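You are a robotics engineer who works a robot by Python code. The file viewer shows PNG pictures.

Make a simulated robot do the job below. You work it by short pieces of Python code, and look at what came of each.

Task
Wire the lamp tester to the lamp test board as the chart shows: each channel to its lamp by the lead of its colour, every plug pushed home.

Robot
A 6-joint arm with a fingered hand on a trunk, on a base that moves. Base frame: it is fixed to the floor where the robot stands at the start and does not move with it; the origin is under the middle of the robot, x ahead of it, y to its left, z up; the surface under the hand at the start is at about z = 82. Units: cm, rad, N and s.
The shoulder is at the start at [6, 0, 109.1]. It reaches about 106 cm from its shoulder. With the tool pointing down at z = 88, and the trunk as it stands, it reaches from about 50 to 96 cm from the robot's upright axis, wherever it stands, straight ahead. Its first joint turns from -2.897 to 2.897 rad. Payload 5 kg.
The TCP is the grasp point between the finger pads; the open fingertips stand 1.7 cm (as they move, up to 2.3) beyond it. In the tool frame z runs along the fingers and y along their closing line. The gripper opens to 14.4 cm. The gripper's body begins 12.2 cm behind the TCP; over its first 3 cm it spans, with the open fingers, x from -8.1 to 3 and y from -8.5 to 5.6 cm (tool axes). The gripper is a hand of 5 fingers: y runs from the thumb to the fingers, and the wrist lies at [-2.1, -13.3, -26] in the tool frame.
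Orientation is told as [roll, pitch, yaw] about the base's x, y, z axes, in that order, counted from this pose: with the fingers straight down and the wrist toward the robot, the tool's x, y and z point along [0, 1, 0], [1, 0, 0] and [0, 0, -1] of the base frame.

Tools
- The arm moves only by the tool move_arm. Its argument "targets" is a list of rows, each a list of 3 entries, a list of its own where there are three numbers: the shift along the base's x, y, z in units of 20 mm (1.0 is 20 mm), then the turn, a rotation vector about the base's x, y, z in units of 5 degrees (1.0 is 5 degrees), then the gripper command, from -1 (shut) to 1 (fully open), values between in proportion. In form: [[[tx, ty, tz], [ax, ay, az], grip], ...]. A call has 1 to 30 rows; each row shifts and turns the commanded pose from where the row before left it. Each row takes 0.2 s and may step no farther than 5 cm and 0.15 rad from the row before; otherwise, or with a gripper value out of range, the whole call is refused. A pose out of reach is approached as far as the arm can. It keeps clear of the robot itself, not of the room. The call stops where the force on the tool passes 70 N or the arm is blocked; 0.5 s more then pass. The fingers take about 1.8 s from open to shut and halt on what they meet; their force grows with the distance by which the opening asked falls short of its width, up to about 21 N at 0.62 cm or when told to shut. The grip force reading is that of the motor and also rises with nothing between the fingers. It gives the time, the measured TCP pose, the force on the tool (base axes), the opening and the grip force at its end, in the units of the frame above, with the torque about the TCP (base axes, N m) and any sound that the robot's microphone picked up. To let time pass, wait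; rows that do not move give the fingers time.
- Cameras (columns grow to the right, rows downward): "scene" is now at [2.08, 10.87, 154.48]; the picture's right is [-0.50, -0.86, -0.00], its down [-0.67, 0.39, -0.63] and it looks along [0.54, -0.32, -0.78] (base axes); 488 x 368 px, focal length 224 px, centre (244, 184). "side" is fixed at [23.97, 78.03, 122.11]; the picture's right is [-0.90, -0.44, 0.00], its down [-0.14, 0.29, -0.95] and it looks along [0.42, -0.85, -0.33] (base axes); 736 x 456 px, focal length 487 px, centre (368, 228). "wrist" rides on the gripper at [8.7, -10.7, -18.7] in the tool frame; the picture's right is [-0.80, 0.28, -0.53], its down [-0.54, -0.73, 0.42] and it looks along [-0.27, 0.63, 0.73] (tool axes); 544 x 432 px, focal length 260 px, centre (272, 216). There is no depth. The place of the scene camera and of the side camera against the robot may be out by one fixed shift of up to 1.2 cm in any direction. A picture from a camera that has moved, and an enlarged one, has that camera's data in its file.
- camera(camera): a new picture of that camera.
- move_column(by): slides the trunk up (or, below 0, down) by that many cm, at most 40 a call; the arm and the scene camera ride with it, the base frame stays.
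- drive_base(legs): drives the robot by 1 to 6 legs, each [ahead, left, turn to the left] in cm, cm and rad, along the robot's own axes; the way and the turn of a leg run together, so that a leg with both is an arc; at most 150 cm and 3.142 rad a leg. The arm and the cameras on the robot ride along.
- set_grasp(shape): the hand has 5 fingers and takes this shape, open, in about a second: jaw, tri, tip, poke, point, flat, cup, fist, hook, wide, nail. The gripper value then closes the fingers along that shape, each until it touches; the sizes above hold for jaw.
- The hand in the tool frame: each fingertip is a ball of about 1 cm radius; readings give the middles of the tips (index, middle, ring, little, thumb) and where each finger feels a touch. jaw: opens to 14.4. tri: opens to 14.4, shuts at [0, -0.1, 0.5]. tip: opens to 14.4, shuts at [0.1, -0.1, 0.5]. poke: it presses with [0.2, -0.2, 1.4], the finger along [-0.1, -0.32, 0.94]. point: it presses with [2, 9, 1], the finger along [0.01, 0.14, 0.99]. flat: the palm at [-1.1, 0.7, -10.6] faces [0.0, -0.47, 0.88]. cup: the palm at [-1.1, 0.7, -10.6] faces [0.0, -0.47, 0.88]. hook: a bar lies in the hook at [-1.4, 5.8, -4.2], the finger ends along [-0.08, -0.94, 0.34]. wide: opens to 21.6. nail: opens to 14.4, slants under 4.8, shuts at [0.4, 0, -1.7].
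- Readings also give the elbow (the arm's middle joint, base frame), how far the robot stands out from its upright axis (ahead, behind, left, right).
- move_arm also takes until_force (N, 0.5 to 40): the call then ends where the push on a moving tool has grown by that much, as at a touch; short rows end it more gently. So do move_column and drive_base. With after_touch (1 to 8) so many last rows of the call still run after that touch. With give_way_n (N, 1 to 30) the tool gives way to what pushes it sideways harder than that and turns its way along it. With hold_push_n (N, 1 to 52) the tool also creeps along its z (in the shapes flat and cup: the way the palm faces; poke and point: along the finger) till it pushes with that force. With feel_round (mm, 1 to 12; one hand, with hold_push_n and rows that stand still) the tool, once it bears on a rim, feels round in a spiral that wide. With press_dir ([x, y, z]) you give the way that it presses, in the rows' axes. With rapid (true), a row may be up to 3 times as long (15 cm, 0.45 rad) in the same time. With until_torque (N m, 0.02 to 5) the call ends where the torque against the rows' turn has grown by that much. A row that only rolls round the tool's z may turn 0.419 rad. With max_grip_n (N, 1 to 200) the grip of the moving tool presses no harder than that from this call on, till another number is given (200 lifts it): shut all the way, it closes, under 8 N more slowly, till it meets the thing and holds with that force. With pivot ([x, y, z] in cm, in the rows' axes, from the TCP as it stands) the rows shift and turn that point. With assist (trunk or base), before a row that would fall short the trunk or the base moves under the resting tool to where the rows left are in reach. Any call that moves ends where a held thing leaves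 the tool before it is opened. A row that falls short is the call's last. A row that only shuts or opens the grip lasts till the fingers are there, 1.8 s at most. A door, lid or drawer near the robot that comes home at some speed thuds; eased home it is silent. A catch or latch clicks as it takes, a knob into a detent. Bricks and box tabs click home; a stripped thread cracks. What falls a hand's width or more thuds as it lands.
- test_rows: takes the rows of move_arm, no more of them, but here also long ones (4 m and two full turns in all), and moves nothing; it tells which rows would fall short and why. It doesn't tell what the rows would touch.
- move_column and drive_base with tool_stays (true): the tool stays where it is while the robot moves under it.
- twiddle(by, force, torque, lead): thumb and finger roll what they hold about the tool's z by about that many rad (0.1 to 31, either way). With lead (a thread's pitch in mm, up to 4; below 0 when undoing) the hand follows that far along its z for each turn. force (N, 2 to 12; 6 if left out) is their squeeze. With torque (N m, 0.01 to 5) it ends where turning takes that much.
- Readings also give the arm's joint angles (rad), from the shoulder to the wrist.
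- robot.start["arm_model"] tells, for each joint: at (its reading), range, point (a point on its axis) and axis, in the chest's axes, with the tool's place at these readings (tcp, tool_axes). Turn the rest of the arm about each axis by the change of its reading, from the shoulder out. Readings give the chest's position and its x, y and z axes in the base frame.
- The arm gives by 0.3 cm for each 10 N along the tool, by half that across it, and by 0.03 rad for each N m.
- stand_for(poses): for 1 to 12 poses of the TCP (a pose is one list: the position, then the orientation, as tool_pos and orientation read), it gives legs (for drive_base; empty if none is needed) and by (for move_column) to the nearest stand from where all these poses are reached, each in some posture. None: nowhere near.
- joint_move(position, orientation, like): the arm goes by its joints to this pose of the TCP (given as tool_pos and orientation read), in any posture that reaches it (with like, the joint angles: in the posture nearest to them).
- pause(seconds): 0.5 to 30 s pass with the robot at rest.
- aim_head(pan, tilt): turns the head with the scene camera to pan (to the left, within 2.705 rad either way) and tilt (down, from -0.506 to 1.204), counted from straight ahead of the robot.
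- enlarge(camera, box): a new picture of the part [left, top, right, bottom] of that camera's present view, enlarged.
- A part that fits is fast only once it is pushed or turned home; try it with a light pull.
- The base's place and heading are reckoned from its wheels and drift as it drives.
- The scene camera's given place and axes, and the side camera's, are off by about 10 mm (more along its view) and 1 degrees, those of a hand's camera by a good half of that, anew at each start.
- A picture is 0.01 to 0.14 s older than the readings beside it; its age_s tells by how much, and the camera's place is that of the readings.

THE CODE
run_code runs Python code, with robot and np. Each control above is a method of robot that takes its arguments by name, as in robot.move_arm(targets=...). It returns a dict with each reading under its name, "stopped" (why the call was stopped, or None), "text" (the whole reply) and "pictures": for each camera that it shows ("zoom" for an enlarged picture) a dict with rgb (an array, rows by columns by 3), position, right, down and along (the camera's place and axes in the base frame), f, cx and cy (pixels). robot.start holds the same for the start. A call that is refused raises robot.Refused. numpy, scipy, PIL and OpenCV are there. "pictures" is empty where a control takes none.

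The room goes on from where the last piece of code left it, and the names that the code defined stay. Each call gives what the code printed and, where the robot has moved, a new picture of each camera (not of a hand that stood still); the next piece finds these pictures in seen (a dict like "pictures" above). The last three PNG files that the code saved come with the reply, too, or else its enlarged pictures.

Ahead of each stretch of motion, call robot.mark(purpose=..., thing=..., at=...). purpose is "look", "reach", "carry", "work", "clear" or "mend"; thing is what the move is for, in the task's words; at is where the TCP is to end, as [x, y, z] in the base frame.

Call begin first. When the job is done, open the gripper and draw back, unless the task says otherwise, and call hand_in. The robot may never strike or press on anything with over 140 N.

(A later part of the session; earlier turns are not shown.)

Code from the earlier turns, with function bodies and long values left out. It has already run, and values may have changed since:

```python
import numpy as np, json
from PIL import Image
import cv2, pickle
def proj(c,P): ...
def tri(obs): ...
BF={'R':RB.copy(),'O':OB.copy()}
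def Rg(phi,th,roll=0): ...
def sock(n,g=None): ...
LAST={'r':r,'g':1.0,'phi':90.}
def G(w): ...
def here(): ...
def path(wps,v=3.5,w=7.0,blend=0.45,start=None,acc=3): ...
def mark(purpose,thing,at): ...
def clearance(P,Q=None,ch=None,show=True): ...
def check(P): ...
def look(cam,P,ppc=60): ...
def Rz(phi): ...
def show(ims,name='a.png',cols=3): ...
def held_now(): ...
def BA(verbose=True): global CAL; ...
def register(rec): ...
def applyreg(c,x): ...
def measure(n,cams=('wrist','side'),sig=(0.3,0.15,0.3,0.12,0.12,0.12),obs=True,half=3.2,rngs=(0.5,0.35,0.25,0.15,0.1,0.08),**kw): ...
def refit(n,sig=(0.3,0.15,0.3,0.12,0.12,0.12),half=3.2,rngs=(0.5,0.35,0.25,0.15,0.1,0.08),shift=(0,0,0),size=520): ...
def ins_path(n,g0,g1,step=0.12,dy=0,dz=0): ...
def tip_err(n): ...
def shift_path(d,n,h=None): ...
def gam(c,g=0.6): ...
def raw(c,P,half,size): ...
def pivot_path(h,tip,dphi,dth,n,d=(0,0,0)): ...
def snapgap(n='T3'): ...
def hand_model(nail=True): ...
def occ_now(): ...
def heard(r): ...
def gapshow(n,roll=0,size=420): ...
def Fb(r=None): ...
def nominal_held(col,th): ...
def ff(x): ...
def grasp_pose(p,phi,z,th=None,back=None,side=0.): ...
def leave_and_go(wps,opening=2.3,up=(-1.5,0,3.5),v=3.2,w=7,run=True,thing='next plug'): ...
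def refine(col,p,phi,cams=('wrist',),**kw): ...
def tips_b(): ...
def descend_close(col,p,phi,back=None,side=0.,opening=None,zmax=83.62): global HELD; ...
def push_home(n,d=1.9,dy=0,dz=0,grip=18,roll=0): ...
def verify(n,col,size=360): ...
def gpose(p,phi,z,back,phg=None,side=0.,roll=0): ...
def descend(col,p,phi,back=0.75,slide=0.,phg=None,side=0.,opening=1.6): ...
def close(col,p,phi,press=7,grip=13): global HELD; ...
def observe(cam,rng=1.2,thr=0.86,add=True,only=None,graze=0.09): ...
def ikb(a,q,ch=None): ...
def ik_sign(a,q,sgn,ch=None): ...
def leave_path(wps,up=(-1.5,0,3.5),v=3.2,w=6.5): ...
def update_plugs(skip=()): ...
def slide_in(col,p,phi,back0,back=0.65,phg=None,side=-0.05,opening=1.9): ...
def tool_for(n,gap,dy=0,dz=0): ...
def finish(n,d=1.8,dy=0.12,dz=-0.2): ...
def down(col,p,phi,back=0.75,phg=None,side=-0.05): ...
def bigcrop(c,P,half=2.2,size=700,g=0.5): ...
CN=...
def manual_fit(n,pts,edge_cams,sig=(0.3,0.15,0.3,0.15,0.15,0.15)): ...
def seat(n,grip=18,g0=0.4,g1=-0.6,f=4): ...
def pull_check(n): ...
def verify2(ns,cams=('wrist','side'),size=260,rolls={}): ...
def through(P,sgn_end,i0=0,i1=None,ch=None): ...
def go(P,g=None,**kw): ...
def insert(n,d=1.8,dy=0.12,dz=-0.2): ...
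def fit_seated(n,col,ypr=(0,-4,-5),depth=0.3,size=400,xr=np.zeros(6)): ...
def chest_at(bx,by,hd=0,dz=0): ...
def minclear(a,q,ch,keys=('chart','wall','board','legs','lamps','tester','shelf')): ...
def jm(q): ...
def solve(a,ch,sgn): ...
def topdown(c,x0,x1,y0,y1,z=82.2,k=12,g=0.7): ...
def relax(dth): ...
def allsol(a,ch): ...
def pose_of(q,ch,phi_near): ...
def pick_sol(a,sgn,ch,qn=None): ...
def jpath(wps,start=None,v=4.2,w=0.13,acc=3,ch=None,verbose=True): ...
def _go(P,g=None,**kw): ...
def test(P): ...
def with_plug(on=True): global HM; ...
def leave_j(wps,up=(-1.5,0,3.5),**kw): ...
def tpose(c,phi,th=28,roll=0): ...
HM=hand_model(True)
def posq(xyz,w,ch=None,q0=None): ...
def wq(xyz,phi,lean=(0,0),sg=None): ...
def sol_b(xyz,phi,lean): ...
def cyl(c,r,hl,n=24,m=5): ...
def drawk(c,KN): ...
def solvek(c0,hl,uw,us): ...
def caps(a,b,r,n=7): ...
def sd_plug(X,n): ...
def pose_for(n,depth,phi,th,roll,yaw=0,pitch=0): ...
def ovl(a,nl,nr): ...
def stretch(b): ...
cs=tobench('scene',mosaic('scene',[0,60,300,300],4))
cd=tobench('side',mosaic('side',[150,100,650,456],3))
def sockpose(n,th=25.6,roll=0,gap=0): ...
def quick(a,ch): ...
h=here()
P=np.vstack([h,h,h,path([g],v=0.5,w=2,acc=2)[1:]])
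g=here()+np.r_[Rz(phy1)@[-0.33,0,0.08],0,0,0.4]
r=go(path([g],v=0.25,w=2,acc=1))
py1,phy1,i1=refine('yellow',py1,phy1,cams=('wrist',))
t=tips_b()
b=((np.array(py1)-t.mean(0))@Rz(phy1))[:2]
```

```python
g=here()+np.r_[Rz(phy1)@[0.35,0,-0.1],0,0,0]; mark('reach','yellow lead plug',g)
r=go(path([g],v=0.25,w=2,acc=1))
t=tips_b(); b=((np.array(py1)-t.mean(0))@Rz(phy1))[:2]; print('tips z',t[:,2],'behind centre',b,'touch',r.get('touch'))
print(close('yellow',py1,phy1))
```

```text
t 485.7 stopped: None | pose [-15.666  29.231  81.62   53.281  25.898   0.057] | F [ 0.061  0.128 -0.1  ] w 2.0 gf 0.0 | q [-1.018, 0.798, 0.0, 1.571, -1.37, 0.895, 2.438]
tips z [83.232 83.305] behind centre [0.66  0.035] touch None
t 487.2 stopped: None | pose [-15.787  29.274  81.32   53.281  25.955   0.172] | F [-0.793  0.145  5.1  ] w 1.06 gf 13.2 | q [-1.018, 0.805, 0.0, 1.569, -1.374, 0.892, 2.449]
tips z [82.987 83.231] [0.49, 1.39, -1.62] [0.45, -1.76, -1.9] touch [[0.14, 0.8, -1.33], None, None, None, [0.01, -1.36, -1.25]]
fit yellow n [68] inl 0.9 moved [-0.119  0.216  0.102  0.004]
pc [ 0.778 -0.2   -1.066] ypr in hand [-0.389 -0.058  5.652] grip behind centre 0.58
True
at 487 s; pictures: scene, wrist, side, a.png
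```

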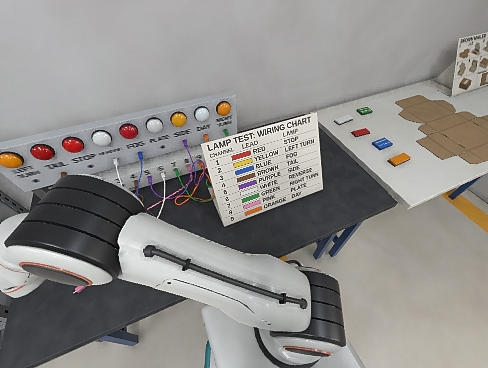

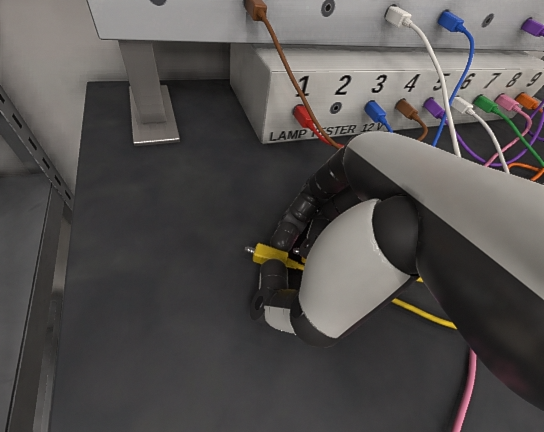

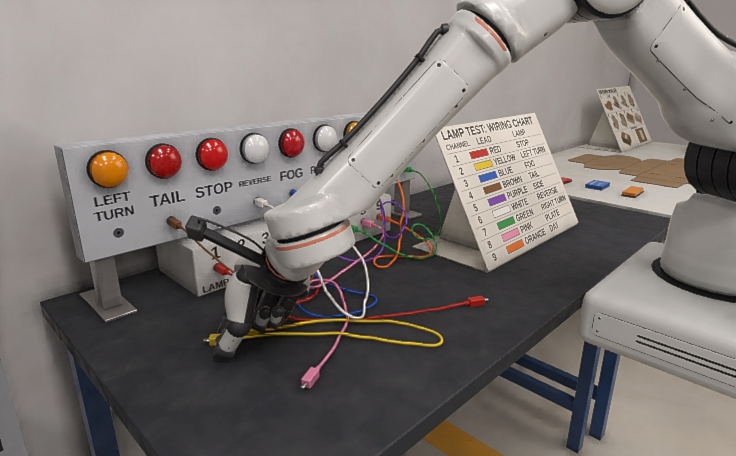

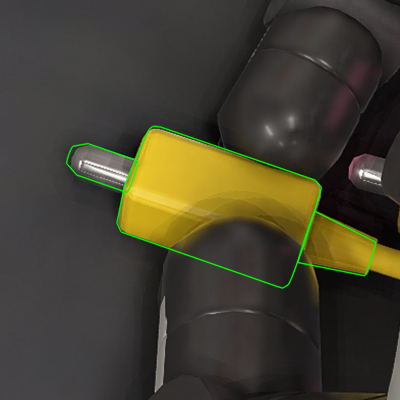

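```python
with_plug(True)
for ROLL in(0,3,6):
    a=tool_for('T2',-1.0,0,0); q,e=ikb(a,np.array([-0.8,1.11,0,0.89,-1.22,1.69,2.24]))
    print(ROLL,a.round(2),e); clearance(np.array([a]),np.array([q]))
ROLL=3
c=look('wrist',sock('T2')-[3,-2,-2],30); c2=look('side',sock('T2')-[3,-2,-2],40)
b1=bigcrop(c,sock('T2')-[3,-2,-2],8,700,0.8); b2=bigcrop(c2,sock('T2')-[3,-2,-2],8,700,0.8)
show([b1['rgb'],b2['rgb']])
```

```text
0 [-1.58 15.39 85.1   0.39 25.94  0.  ] 0.0003276057365446463
clear: [(-0.7, 'thumb', 'plugs', 0), (-0.7, 'thumbtip', 'plugs', 0), (-0.4, 'plug', 'tester', 0), (-0.3, 'index', 'plugs', 0), (-0.3, 'indextip', 'plugs', 0), (1.0, 'indextip', 'tester', 0), (1.0, 'thumbtip', 'tester', 0), (1.2, 'thumb', 'tester', 0), (1.4, 'index', 'tester', 0)]
3 [-1.58 15.46 85.09  0.39 25.96  3.  ] 1.263069836727091e-05
clear: [(-0.6, 'index', 'plugs', 0), (-0.6, 'indextip', 'plugs', 0), (-0.5, 'thumb', 'plugs', 0), (-0.4, 'plug', 'tester', 0), (-0.4, 'thumbtip', 'plugs', 0), (1.0, 'indextip', 'tester', 0), (1.0, 'thumbtip', 'tester', 0), (1.2, 'thumb', 'tester', 0), (1.4, 'index', 'tester', 0)]
6 [-1.58 15.53 85.09  0.39 25.98  6.  ] 0.000578082184330155
clear: [(-0.8, 'index', 'plugs', 0), (-0.8, 'indextip', 'plugs', 0), (-0.4, 'plug', 'tester', 0), (-0.3, 'thumb', 'plugs', 0), (-0.2, 'thumbtip', 'plugs', 0), (1.0, 'indextip', 'tester', 0), (1.0, 'thumbtip', 'tester', 0), (1.2, 'thumb', 'tester', 0), (1.4, 'index', 'tester', 0)]
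at 487 s; pictures: a.png
```

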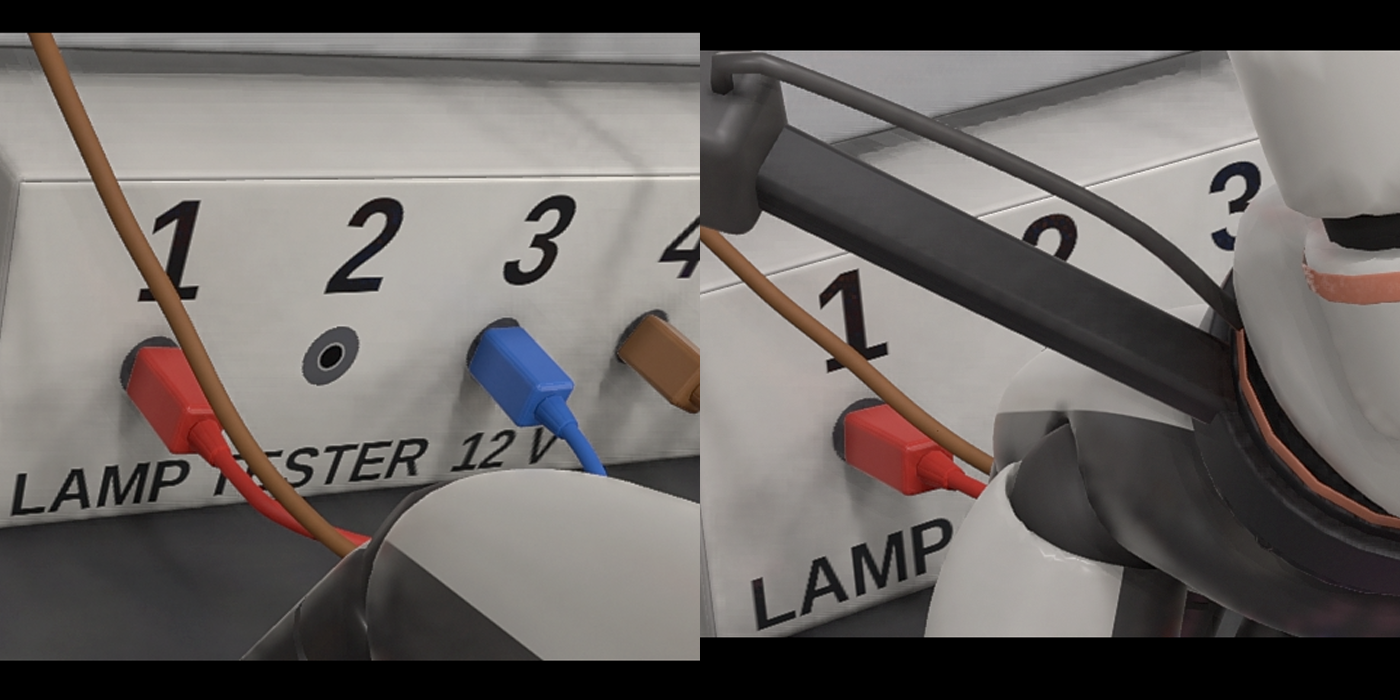

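```python
from scipy.interpolate import interp1d
S=np.array([(95,382),(125,412),(150,440),(200,485),(250,520),(300,536),(350,540),(400,515),(440,500)],float)
s=np.r_[0,np.cumsum(np.linalg.norm(np.diff(S,axis=0),axis=1))]; Sf=interp1d(s,S,axis=0,kind='quadratic')(np.linspace(0,s[-1],200))
for uv in[(40,35),(90,150),(160,290),(215,400),(260,465),(345,550)]:
    best=min((tri([(b1,*uv),(cd,*w)]) for w in Sf),key=lambda x:x[1][0]); print(uv,best[0].round(1),round(best[1][0],2))
print(b1['position'],cd['position'])
a=tool_for('T2',-1.0,0,0); hp=np.array([h[0] for h in HM])@Rg(*a[3:]).T+a[:3]
for h,c in zip(HM,hp):
    if c[2]<93: print(h[2],c.round(1),round(h[1],2))
show([b1['rgb']])
```

```text
(40, 35) [-3.7 26.5 94.7] 0.01
(90, 150) [-11.4  29.   96.1] 0.0
(160, 290) [-17.7  31.4  97.9] 0.0
(215, 400) [-19.1  31.6  97.9] 0.0
(260, 465) [-21.6  33.   99.2] 0.0
(345, 550) [-23.6  34.2 100.4] 0.0
[-25.411  35.847 101.969] [-74.86   58.192 121.799]
palm [-9.4 11.6 92.8] 2.0
palm [-11.6  11.6  91.7] 2.0
thumb [-4.3 20.4 91.8] 1.7
thumb [-4.3 20.4 91.8] 1.5
thumb [-3.4 20.2 89.8] 1.4
thumb [-2.5 20.  87.8] 1.3
thumbtip [-2.5 20.  87.8] 1.25
thumbtip [-2.3 19.1 87.5] 1.2
thumbtip [-2.2 18.1 87.2] 1.15
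thumbtip [-2.1 17.2 86.8] 1.1
index [-4.3 10.2 92.4] 1.17
index [-3.7  9.5 90.9] 1.13
index [-3.1  8.7 89.4] 1.1
index [-3.1  8.7 89.4] 1.1
index [-2.8  9.9 88.4] 1.05
index [-2.4 11.  87.5] 1.0
indextip [-2.4 11.  87.5] 1.0
indextip [-2.2 11.9 87.2] 0.98
indextip [-2.1 12.9 86.9] 0.97
indextip [-1.9 13.8 86.6] 0.95
curled [-6.3 11.9 91.8] 1.17
curled [-5.5 12.3 90.3] 1.13
curled [-4.7 12.6 88.7] 1.1
curled [-4.7 12.6 88.7] 1.1
curled [-4.9 14.3 89.1] 1.05
curled [-5.  16.  89.4] 1.0
curled [-9.2 11.5 92.3] 1.2
curled [-8.6 11.9 91.1] 1.17
curled [-7.9 12.3 89.8] 1.13
curled [-7.3 12.6 88.6] 1.1
curled [-7.3 12.6 88.6] 1.1
curled [-7.5 14.3 88.9] 1.05
curled [-7.6 16.  89.2] 1.0
curled [-11.2  11.6  91.3] 1.2
curled [-10.8  11.9  90.4] 1.17
curled [-10.4  12.3  89.5] 1.13
curled [-9.9 12.6 88.7] 1.1
curled [-9.9 12.6 88.7] 1.1
curled [-10.1  14.3  89. ] 1.05
curled [-10.2  16.   89.3] 1.0
plug [-2.3 15.6 86.4] 0.8
plug [-1.3 15.6 86.4] 0.8
plug [-0.3 15.6 86.4] 0.8
plug [ 0.8 15.6 86.4] 0.3
at 487 s; pictures: a.png
```

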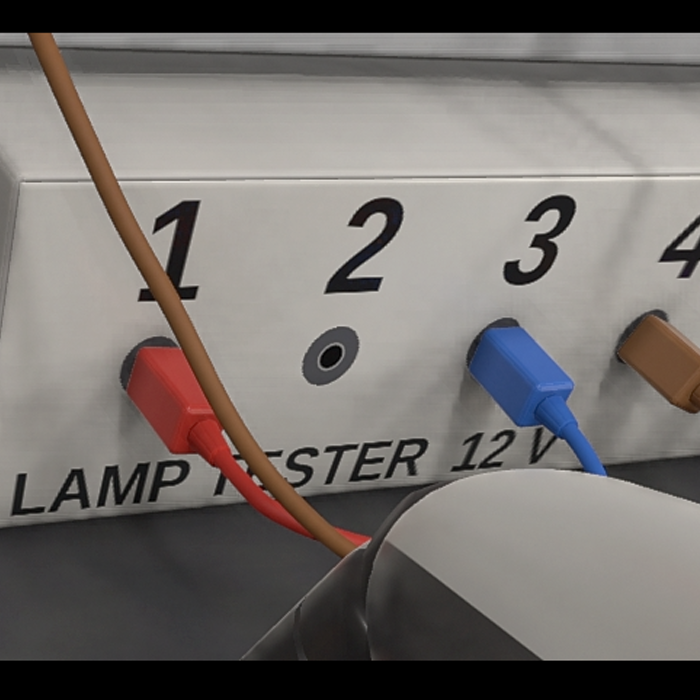

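```python
for xy in[(9.6,32.1),(4.2,29.2),(-0.8,25.4),(-3.2,22.1)]:
    uv=proj(cs,np.array([*xy,82.2]))
    best=min((tri([(cs,*uv),(cd,*w)]) for w in Sf),key=lambda x:x[1][0]); print(xy,best[0].round(1),round(best[1][0],2))
u=proj(cs,np.array([-3,22,88.])); b=bigcrop(cs,np.array([-3,22,88.]),9,600,0.8); show([b['rgb']])
```

```text
(9.6, 32.1) [-2.5 25.3 93.2] 0.01
(4.2, 29.2) [-4.7 24.1 90.9] 0.03
(-0.8, 25.4) [-6.6 22.2 88.3] 0.02
(-3.2, 22.1) [-7.3 20.  86.7] 0.0
at 487 s; pictures: a.png
```

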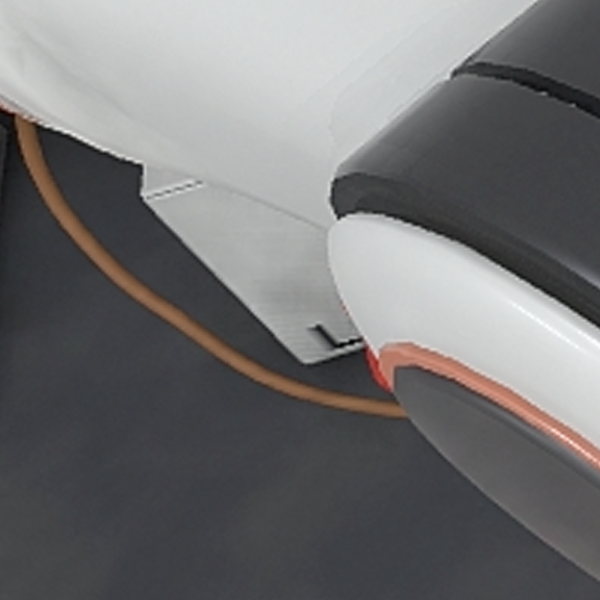

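```python
cw=look('wrist',np.array([-5,8,91.]),22); csn=look('scene',np.array([-5,8,91.]),22); cdn=look('side',np.array([-5,8,91.]),22)
B=[bigcrop(c,np.array([-5,8,91.]),11,600,0.8) for c in(cw,csn,cdn)]
show([b['rgb'] for b in B])
```

```text
at 487 s; pictures: a.png
```

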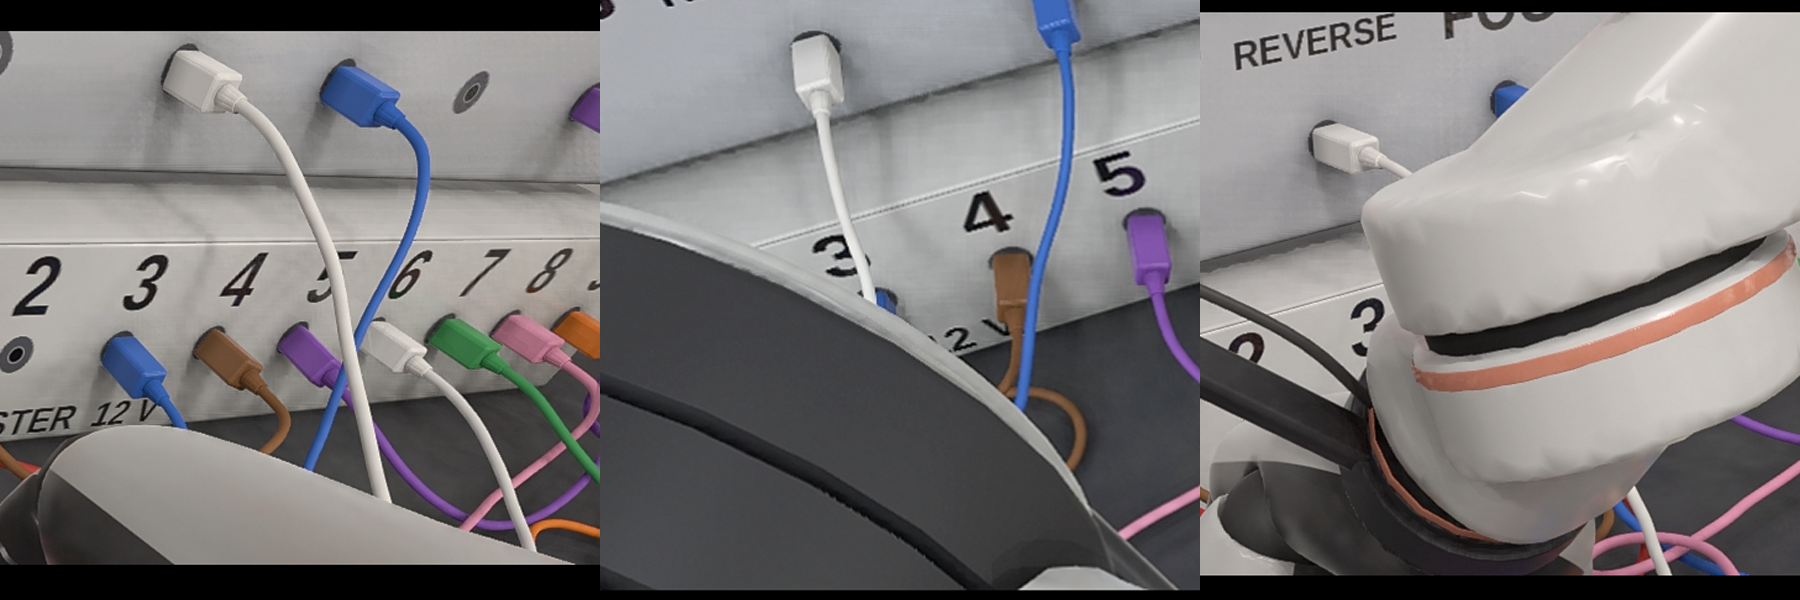

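```python
def curve(S,n=200):
    S=np.array(S,float); s=np.r_[0,np.cumsum(np.linalg.norm(np.diff(S,axis=0),axis=1))]; return interp1d(s,S,axis=0,kind='quadratic')(np.linspace(0,s[-1],n))
Wc=curve([(240,103),(280,145),(310,215),(335,270),(345,340),(365,420),(382,498)])
for uv in[(222,118),(228,170),(240,215),(255,260),(268,298)]:
    best=min((tri([(B[1],*uv),(B[0],*w)]) for w in Wc),key=lambda x:x[1][0]); print(uv,best[0].round(1),round(best[1][0],2))
# lower part: wrist against the earlier side picture
Sc=curve([(355,315),(400,350),(440,405),(480,460),(520,530),(560,600),(610,648)])
for uv in[(310,215),(345,340),(365,420),(382,498)]:
    best=min((tri([(B[0],*uv),(cd,*w)]) for w in Sc),key=lambda x:x[1][0]); print(uv,best[0].round(1),round(best[1][0],2))
show([B[0]['rgb']])
```

```text
(222, 118) [ 1.   8.6 95.1] 0.0
(228, 170) [-1.4  8.7 94.7] 0.01
(240, 215) [-3.   8.7 94. ] 0.01
(255, 260) [-4.6  8.6 93.2] 0.01
(268, 298) [-6.   8.6 92.5] 0.0
(310, 215) [-3.5  8.1 93.3] 0.01
(345, 340) [-8.   8.8 91.2] 0.01
(365, 420) [-10.4   8.8  89.6] 0.01
(382, 498) [-12.8   9.1  88.3] 0.02
at 487 s; pictures: a.png
```

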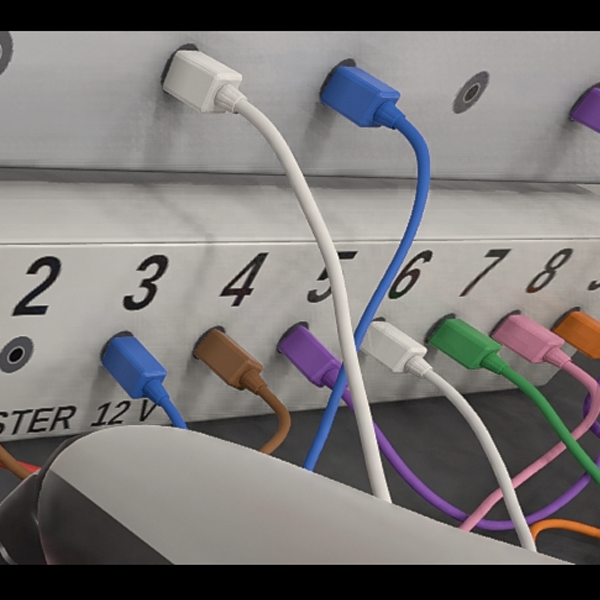

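```python
from scipy.spatial import cKDTree
def c3(S,n=120):
    S=np.array(S,float); s=np.r_[0,np.cumsum(np.linalg.norm(np.diff(S,axis=0),axis=1))]; return interp1d(s,S,axis=0,kind='quadratic')(np.linspace(0,s[-1],n))
BRN=c3([(1,25.8,95),(-2.5,25.3,93.2),(-4.7,24.1,90.9),(-6.6,22.2,88.3),(-7.3,20,86.7),(-7.2,16.5,85),(-6,12,84)])
WHT=c3([(1,8.6,95.1),(-3,8.7,94),(-6,8.6,92.5),(-8,8.8,91.2),(-10.4,8.8,89.6),(-12.8,9.1,88.3),(-19,9.8,85),(-25,10,82.7)])
def cordclear(P,cords):
    hp=np.array([h[0] for h in HM]); rr=np.array([h[1] for h in HM]); out={}
    for k,C in cords.items():
        T=cKDTree(C); best=(99,)
        for i,a in enumerate(P):
            d=T.query(hp@Rg(*a[3:]).T+a[:3])[0]-rr-0.2; j=d.argmin()
            if d[j]<best[0]: best=(round(float(d[j]),2),HM[j][2],i)
        out[k]=best
    return out
ROLL=3; e=tool_for('T2',1.2,0,0.4); print(e,cordclear([e],{'b':BRN,'w':WHT}),cordclear([tool_for('T2',-1,0,0)],{'b':BRN,'w':WHT}))
h=here(); res=[]
for dx in(0.3,1,2):
  for dy in(0.5,1.2,2):
    for dz in(1.5,2.5,3.5):
      for ph in(0,8,-8):
        W3=e+[-dx,dy,dz,ph,0,0]; W2=W3+[-5,2,1.5,10,0,0]
        P=path([h+[0.5,0.5,3,0,0,0],W2,W3,e],v=1,w=3)
        c=cordclear(P,{'b':BRN,'w':WHT}); res.append((min(c['b'][0],c['w'][0]),dx,dy,dz,ph,c))
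res.sort(key=lambda x:-x[0])
for x in res[:10]: print(x)
show([B[0]['rgb']])
```

```text
[-3.782 15.46  85.492  0.39  25.962  3.   ] {'b': (1.22, 'thumb', 0), 'w': (0.03, 'index', 0)} {'b': (1.87, 'thumb', 0), 'w': (0.51, 'index', 0)}
(0.03, 0.3, 2, 2.5, 8, {'b': (0.3, 'thumb', 23), 'w': (0.03, 'index', 26)})
(0.02, 0.3, 1.2, 1.5, 8, {'b': (0.29, 'thumb', 22), 'w': (0.02, 'index', 25)})
(0.01, 0.3, 2, 2.5, 0, {'b': (0.13, 'thumb', 23), 'w': (0.01, 'index', 27)})
(0.0, 0.3, 1.2, 1.5, 0, {'b': (0.11, 'thumb', 22), 'w': (0.0, 'index', 25)})
(-0.0, 1, 2, 2.5, 8, {'b': (0.32, 'thumb', 22), 'w': (-0.0, 'index', 25)})
(-0.01, 1, 1.2, 1.5, 8, {'b': (0.31, 'thumb', 22), 'w': (-0.01, 'index', 25)})
(-0.01, 1, 2, 2.5, 0, {'b': (0.2, 'thumb', 24), 'w': (-0.01, 'index', 27)})
(-0.02, 0.3, 1.2, 1.5, -8, {'b': (-0.02, 'thumb', 24), 'w': (-0.0, 'index', 28)})
(-0.02, 0.3, 2, 3.5, 8, {'b': (0.75, 'thumb', 24), 'w': (-0.02, 'index', 27)})
(-0.02, 1, 2, 2.5, -8, {'b': (0.05, 'thumb', 25), 'w': (-0.02, 'index', 29)})
at 487 s; pictures: a.png
```

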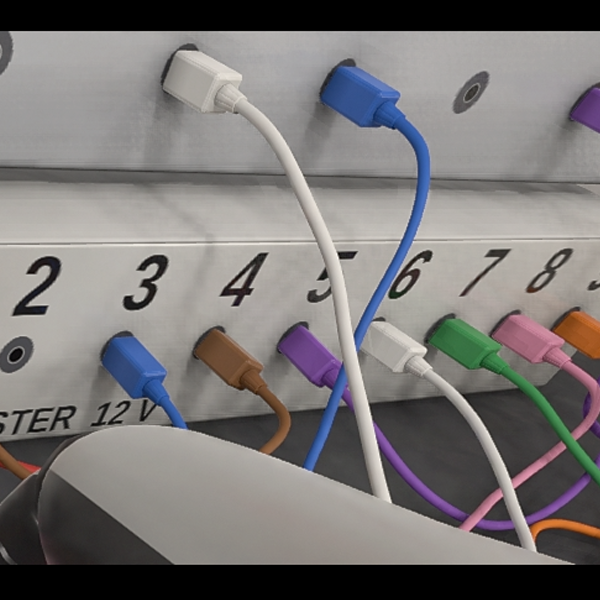

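```python
W3=e+[-0.5,2,3,8,0,0]; W2=W3+[-5,2.2,2.2,12,0,-1]
P=path([h+[0.3,0.3,7,0,0,0],W2,W3,e],v=2.4,w=5)
Q=check(P); print(cordclear(P,{'b':BRN,'w':WHT}))
if test(P):
    mark('carry','yellow lead plug to channel 2',e); r=go(P,-1,max_grip_n=16); measure('T2')
```

```text
rows 15 ik err 0.01 min|q6| 0.89 max dq 0.11 q end [-0.815  1.025  0.     1.024 -1.205  1.644  2.303]
clear: [(-0.2, 'plug', 'table', 0), (-0.1, 'thumbtip', 'table', 0), (-0.0, 'indextip', 'table', 0), (0.5, 'index', 'plugs', 15), (0.5, 'indextip', 'plugs', 15), (0.5, 'thumb', 'table', 0), (0.6, 'thumb', 'plugs', 15), (0.6, 'thumbtip', 'plugs', 15), (0.9, 'index', 'table', 0)]
{'b': (0.62, 'thumb', 13), 'w': (0.02, 'index', 14)}
test: every row is in reach
t 490.7 stopped: None | pose [-3.757 15.473 85.35   0.168 25.955  2.979] | F [-0.709  0.811  0.1  ] w 0.7 gf 7.2 | q [-0.817, 1.033, 0.0, 1.011, -1.206, 1.651, 2.3]
wrist sees ['T2', 'L3', 'L6']
reg [-0.026 -0.013 -0.016 -0.002  0.003 -0.004]
fit yellow n [68, 25] inl 0.92 moved [-0.08  -0.209 -0.232 -0.113  0.026  0.048]
tip - socket [-1.259 -0.05  -0.052] yaw,pitch(down),roll [2.666 1.203 2.187] pc [ 0.595 -0.016 -0.876]
at 491 s; pictures: scene, wrist, side, a.png
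```

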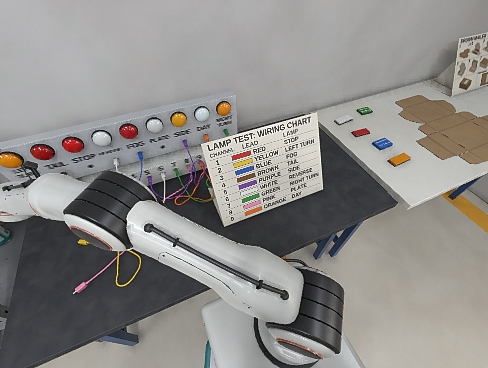

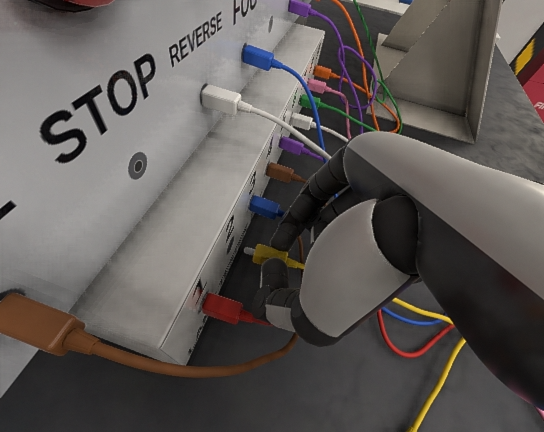

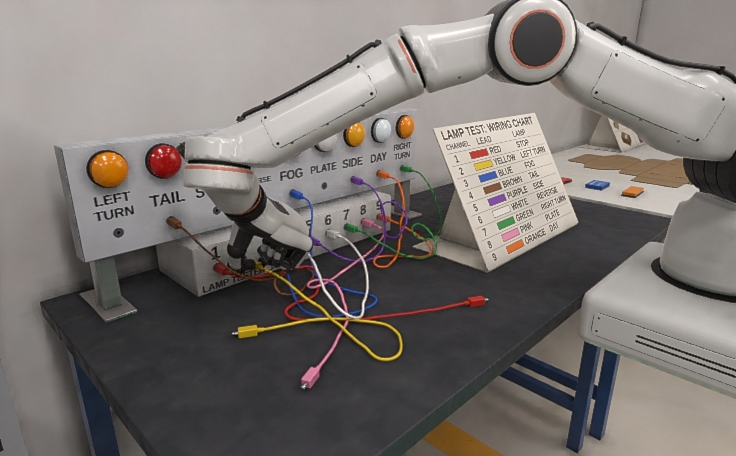

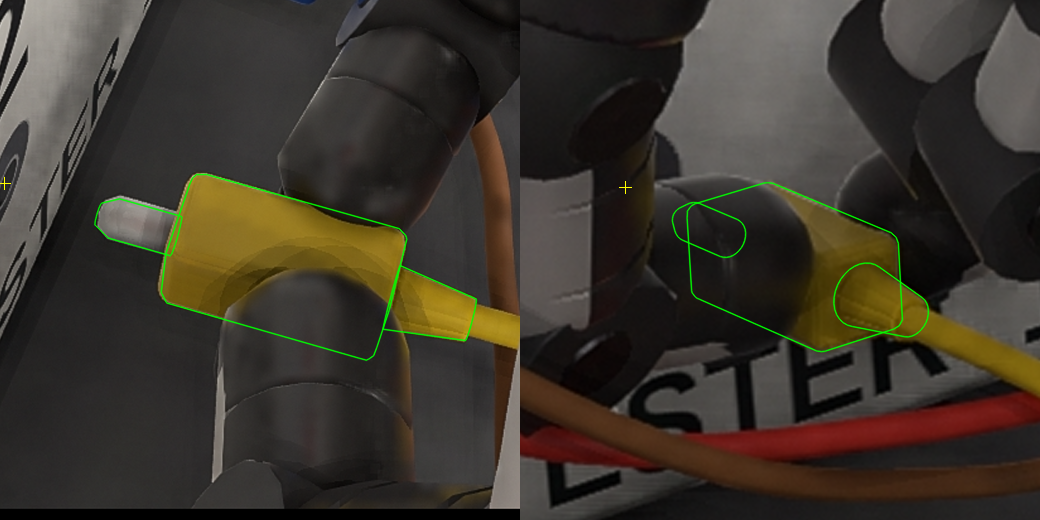

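```python
print(r['fingertips'][0],r['fingertips'][4],r.get('touch'))
print(tool_for('T2',0))
e=seat('T2')
```

```text
[0.46, 1.33, -1.52] [0.27, -1.65, -1.85] [[0.45, 0.56, -1.65], None, None, None, [0.26, -0.67, -1.75]]
[-2.478 15.639 85.35  -2.435 27.16   3.   ]
t 492.8 stopped: stopped in row 8: the force on the tool changed by as much as was asked; the commanded pose now lies on the row's line, as far along as the tool got | pose [-2.602 15.624 85.21  -2.41  27.273  2.922] | F [-1.568  1.144  0.5  ] w 0.65 gf 12.5 | q [-0.812, 1.098, 0.0, 0.904, -1.239, 1.723, 2.285]
tip by arm [-0.127 -0.012 -0.135] [0.46, 1.27, -1.54] [0.27, -1.65, -1.85] [[0.32, 0.67, -1.48], None, None, None, [0.12, -0.7, -1.59]]
at 493 s; pictures: scene, wrist, side, a.png
```

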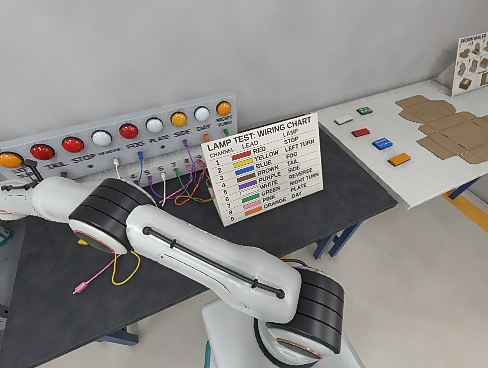

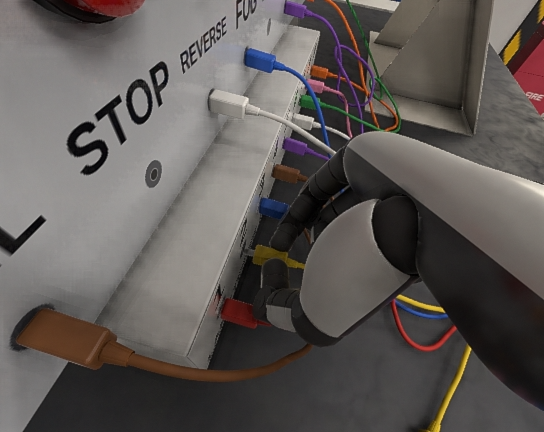

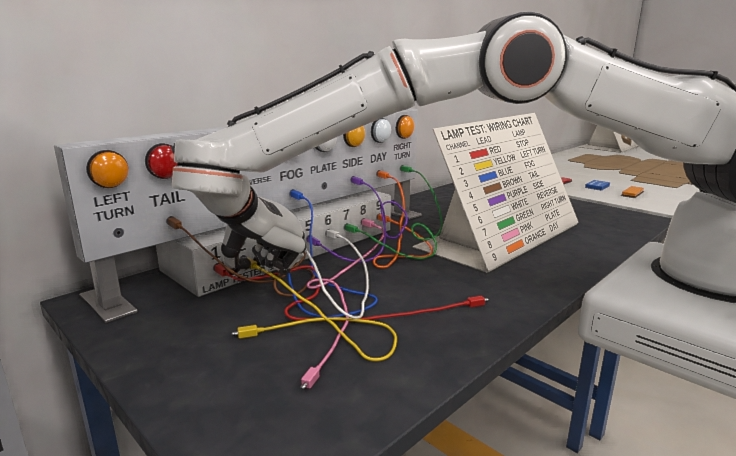

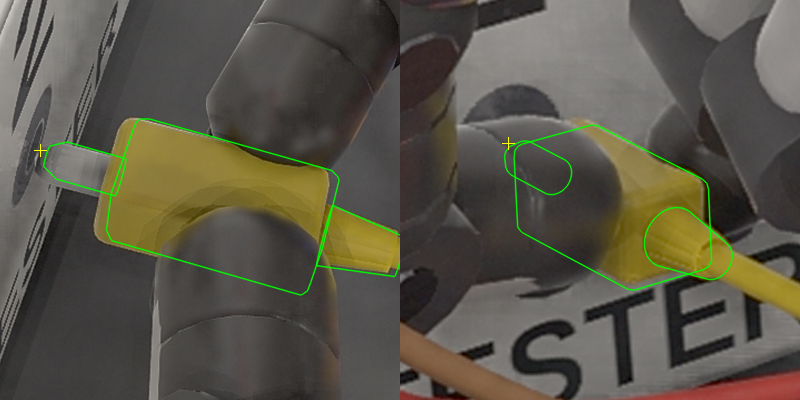

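```python
measure('T2',half=2.4)
c=LAST['cs'][0]; b=stretch(bigcrop(c,sock('T2')-[0.4,0,0],1.4,600,0.6)); Image.fromarray(b['rgb']).save('b.png'); print(proj(b,sock('T2')))
```

```text
wrist sees ['L3']
reg [-0.099  0.003 -0.052  0.     0.001 -0.001]
fit yellow n [62, 25] inl 0.89 moved [-0.017  0.105  0.074  0.003  0.027  0.024]
tip - socket [-0.145  0.149 -0.118] yaw,pitch(down),roll [1.468 1.379 2.244] pc [ 0.609 -0.121 -0.95 ]
[218.136 276.728]
at 493 s; pictures: a.png, b.png
```

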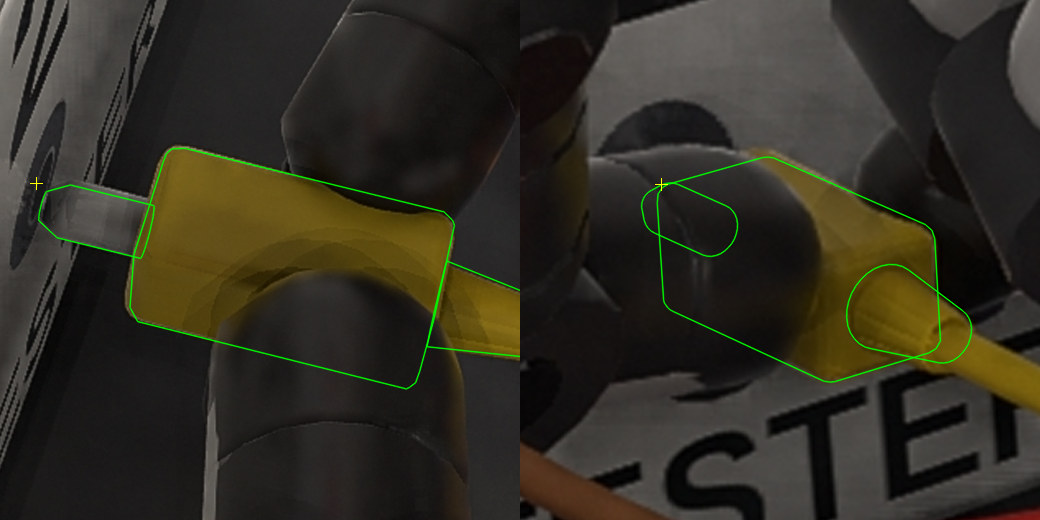

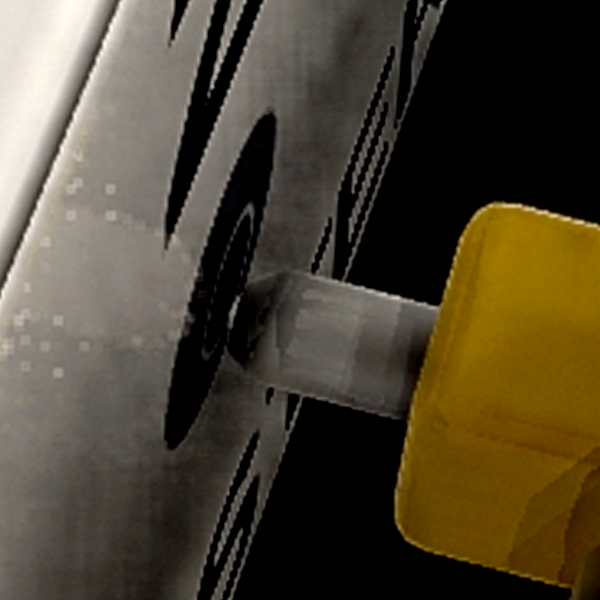

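```python
print(here(),tool_for('T2',0.2))
e=seat('T2',g0=0.25,g1=-0.65,f=4.5)
c=LAST['cs'][0]; b=stretch(bigcrop(c,sock('T2')-[0.4,0,0],1.4,500,0.6)); Image.fromarray(b['rgb']).save('b.png')
```

```text
[-2.602 15.624 85.21  -2.41  27.273  2.922] [-2.633 15.538 85.27  -3.806 28.652  3.   ]
t 494.5 stopped: stopped in row 6: the force on the tool changed by as much as was asked; the commanded pose now lies on the row's line, as far along as the tool got | pose [-2.454 15.475 85.28  -3.499 28.591  3.094] | F [-1.579  1.777  0.3  ] w 0.65 gf 12.4 | q [-0.813, 1.1, 0.0, 0.902, -1.25, 1.728, 2.318]
tip by arm [-0.02  -0.052  0.008] [0.46, 1.27, -1.54] [0.27, -1.65, -1.85] [[0.45, 0.62, -1.51], None, None, None, [0.32, -0.72, -1.55]]
at 495 s; pictures: scene, wrist, side, a.png, b.png
```

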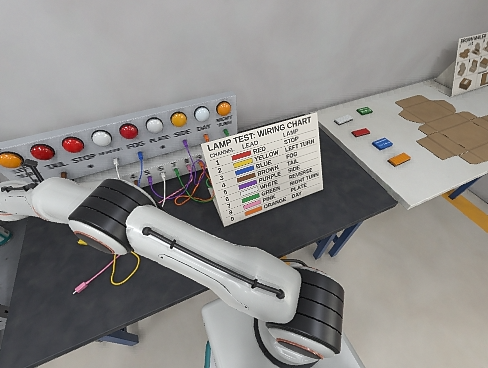

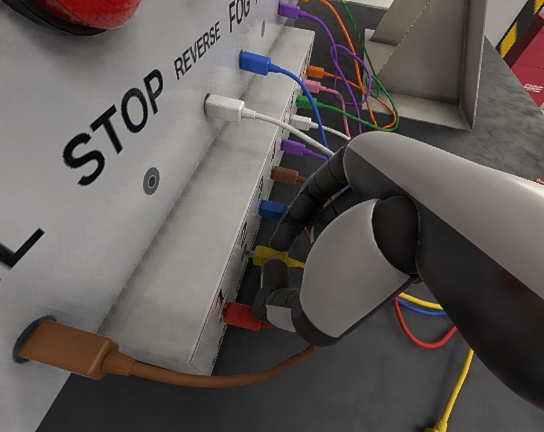

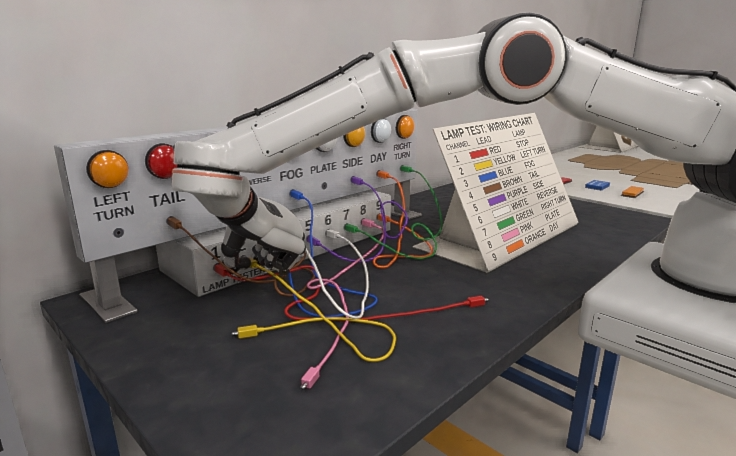

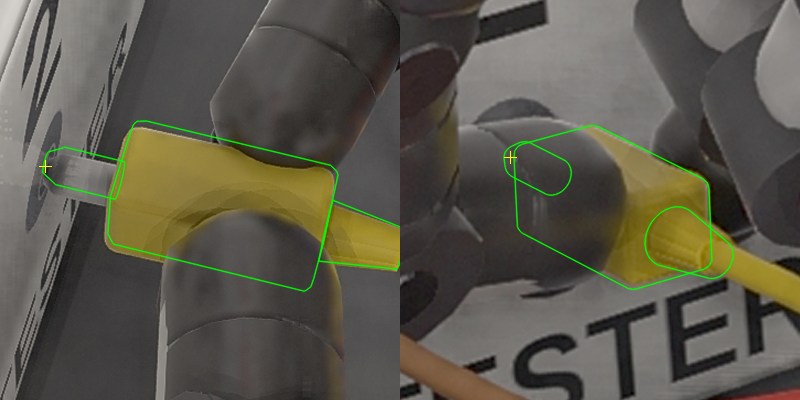

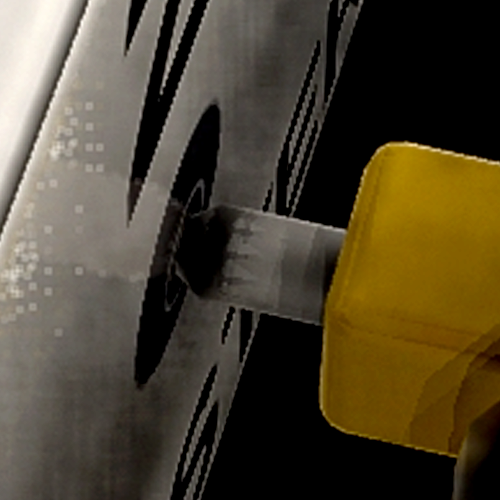

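```python
measure('T2',half=2.4,obs=False)
pp,RR=held_now()
sb=stretch(bigcrop(look('side',pp,90),pp,2.2,800,0.6))
im=sb['rgb'].copy()
for k,v in CN.items():
    u=proj(sb,RR@np.array(v)+pp); cv2.circle(im,(int(u[0]),int(u[1])),3,(0,255,0),1); cv2.putText(im,k,(int(u[0])+4,int(u[1])-4),0,0.45,(0,255,0),1)
    print(k,v,u.round())
t=np.linspace(0,2*np.pi,40)
for u in proj(sb,sock('T2')+np.c_[0*t,0.75*np.cos(t),0.75*np.sin(t)]): cv2.circle(im,(int(u[0]),int(u[1])),1,(255,0,0),-1)
Image.fromarray(im).save('b.png')
```

```text
fit yellow n [67, 24] inl 0.86 moved [-0.005  0.105  0.053 -0.083  0.025  0.029]
tip - socket [-0.028  0.12   0.007] yaw,pitch(down),roll [ 1.989  1.485 -2.378] pc [ 0.623 -0.226 -1.001]
tfr (1.32, -0.58, 0.56) [339. 215.]
tfl (1.32, 0.58, 0.56) [161. 282.]
bfl (1.32, 0.58, -0.56) [188. 467.]
bfr (1.32, -0.58, -0.56) [365. 398.]
trr (-1.32, -0.58, 0.56) [616. 332.]
trl (-1.32, 0.58, 0.56) [437. 402.]
brl (-1.32, 0.58, -0.56) [463. 590.]
brr (-1.32, -0.58, -0.56) [641. 519.]
rel (-2.35, 0, 0) [650. 509.]
tip (2.35, 0, 0) [159. 295.]
at 495 s; pictures: a.png, b.png
```

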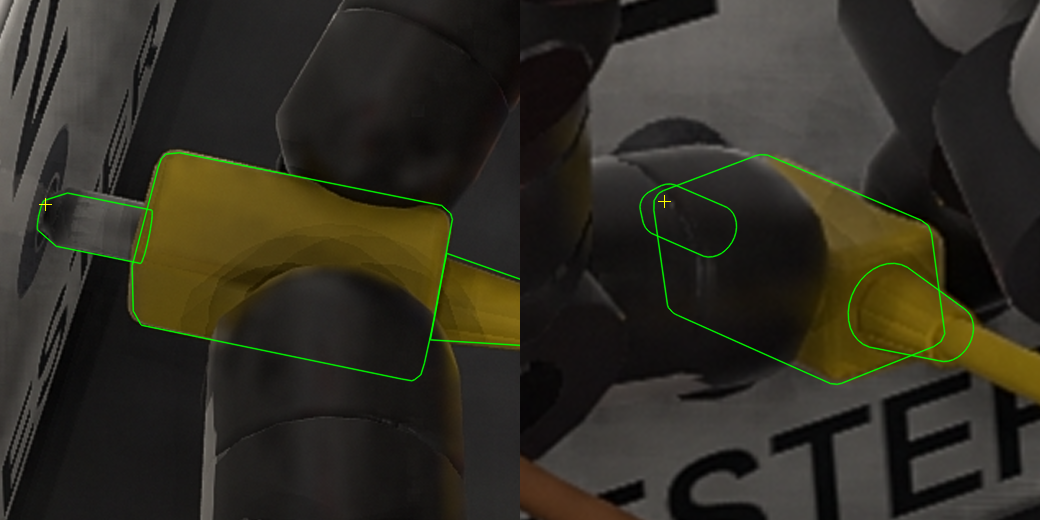

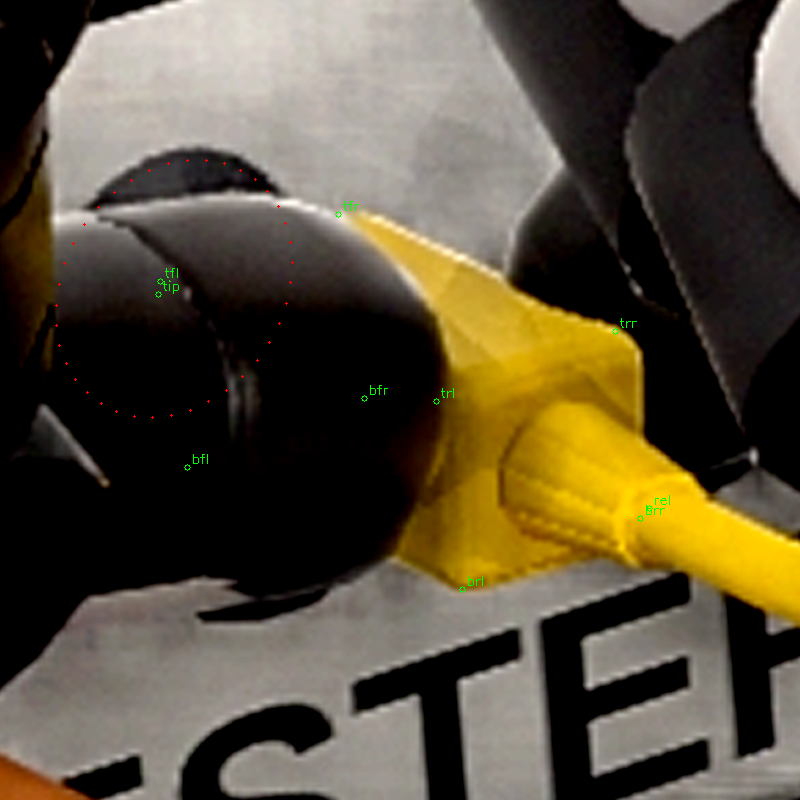

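```python
r=LAST['r']; print([k for k in r.keys()])
tk=[k for k in r if 'torque' in k][0]; print(BF['R'].T@np.array(r[tk]),Fb())
c=look('wrist',sock('T2')-[2.5,0,-0.5],35)
show([stretch(bigcrop(c,sock('T3')-[2.7,0,-0.5],3,600,0.6))['rgb'],stretch(bigcrop(look('wrist',sock('T1')-[2.5,0,-0.5],45),sock('T1')-[2.7,0,-0.5],3,600,0.6))['rgb'],bigcrop(look('side',sock('T1')-[2.5,0,-0.5],70),sock('T1')-[2.7,0,-0.5],3,600,0.6)['rgb']])
clearance(np.array([here()]),np.array([r['joint angles']]))
```

```text
['stopped', 'text', 'clock', 'tool_pos', 'orientation', 'contact_force', 'wrist_torque', 'gripper_width', 'grasp_force', 'shape', 'fingertips', 'touch', 'joint angles', 'elbow', "joints allow a turn about the tool's z of", 'trunk travel left (down, up)', 'robot x, y, heading', 'stands out', 'chest position', 'chest axes', 'head pan, tilt', 'stopped in row 6', 'pictures']
[ 0.023 -0.034  0.02 ] [-1.579  1.777  0.3  ]
clear: [(-0.3, 'thumb', 'plugs', 0), (-0.2, 'thumbtip', 'plugs', 0), (-0.0, 'plug', 'tester', 0), (0.1, 'index', 'plugs', 0), (0.1, 'indextip', 'plugs', 0), (1.8, 'thumbtip', 'tester', 0), (1.9, 'thumb', 'tester', 0), (2.0, 'indextip', 'tester', 0), (2.7, 'curled', 'plugs', 0)]
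at 495 s; pictures: a.png
```

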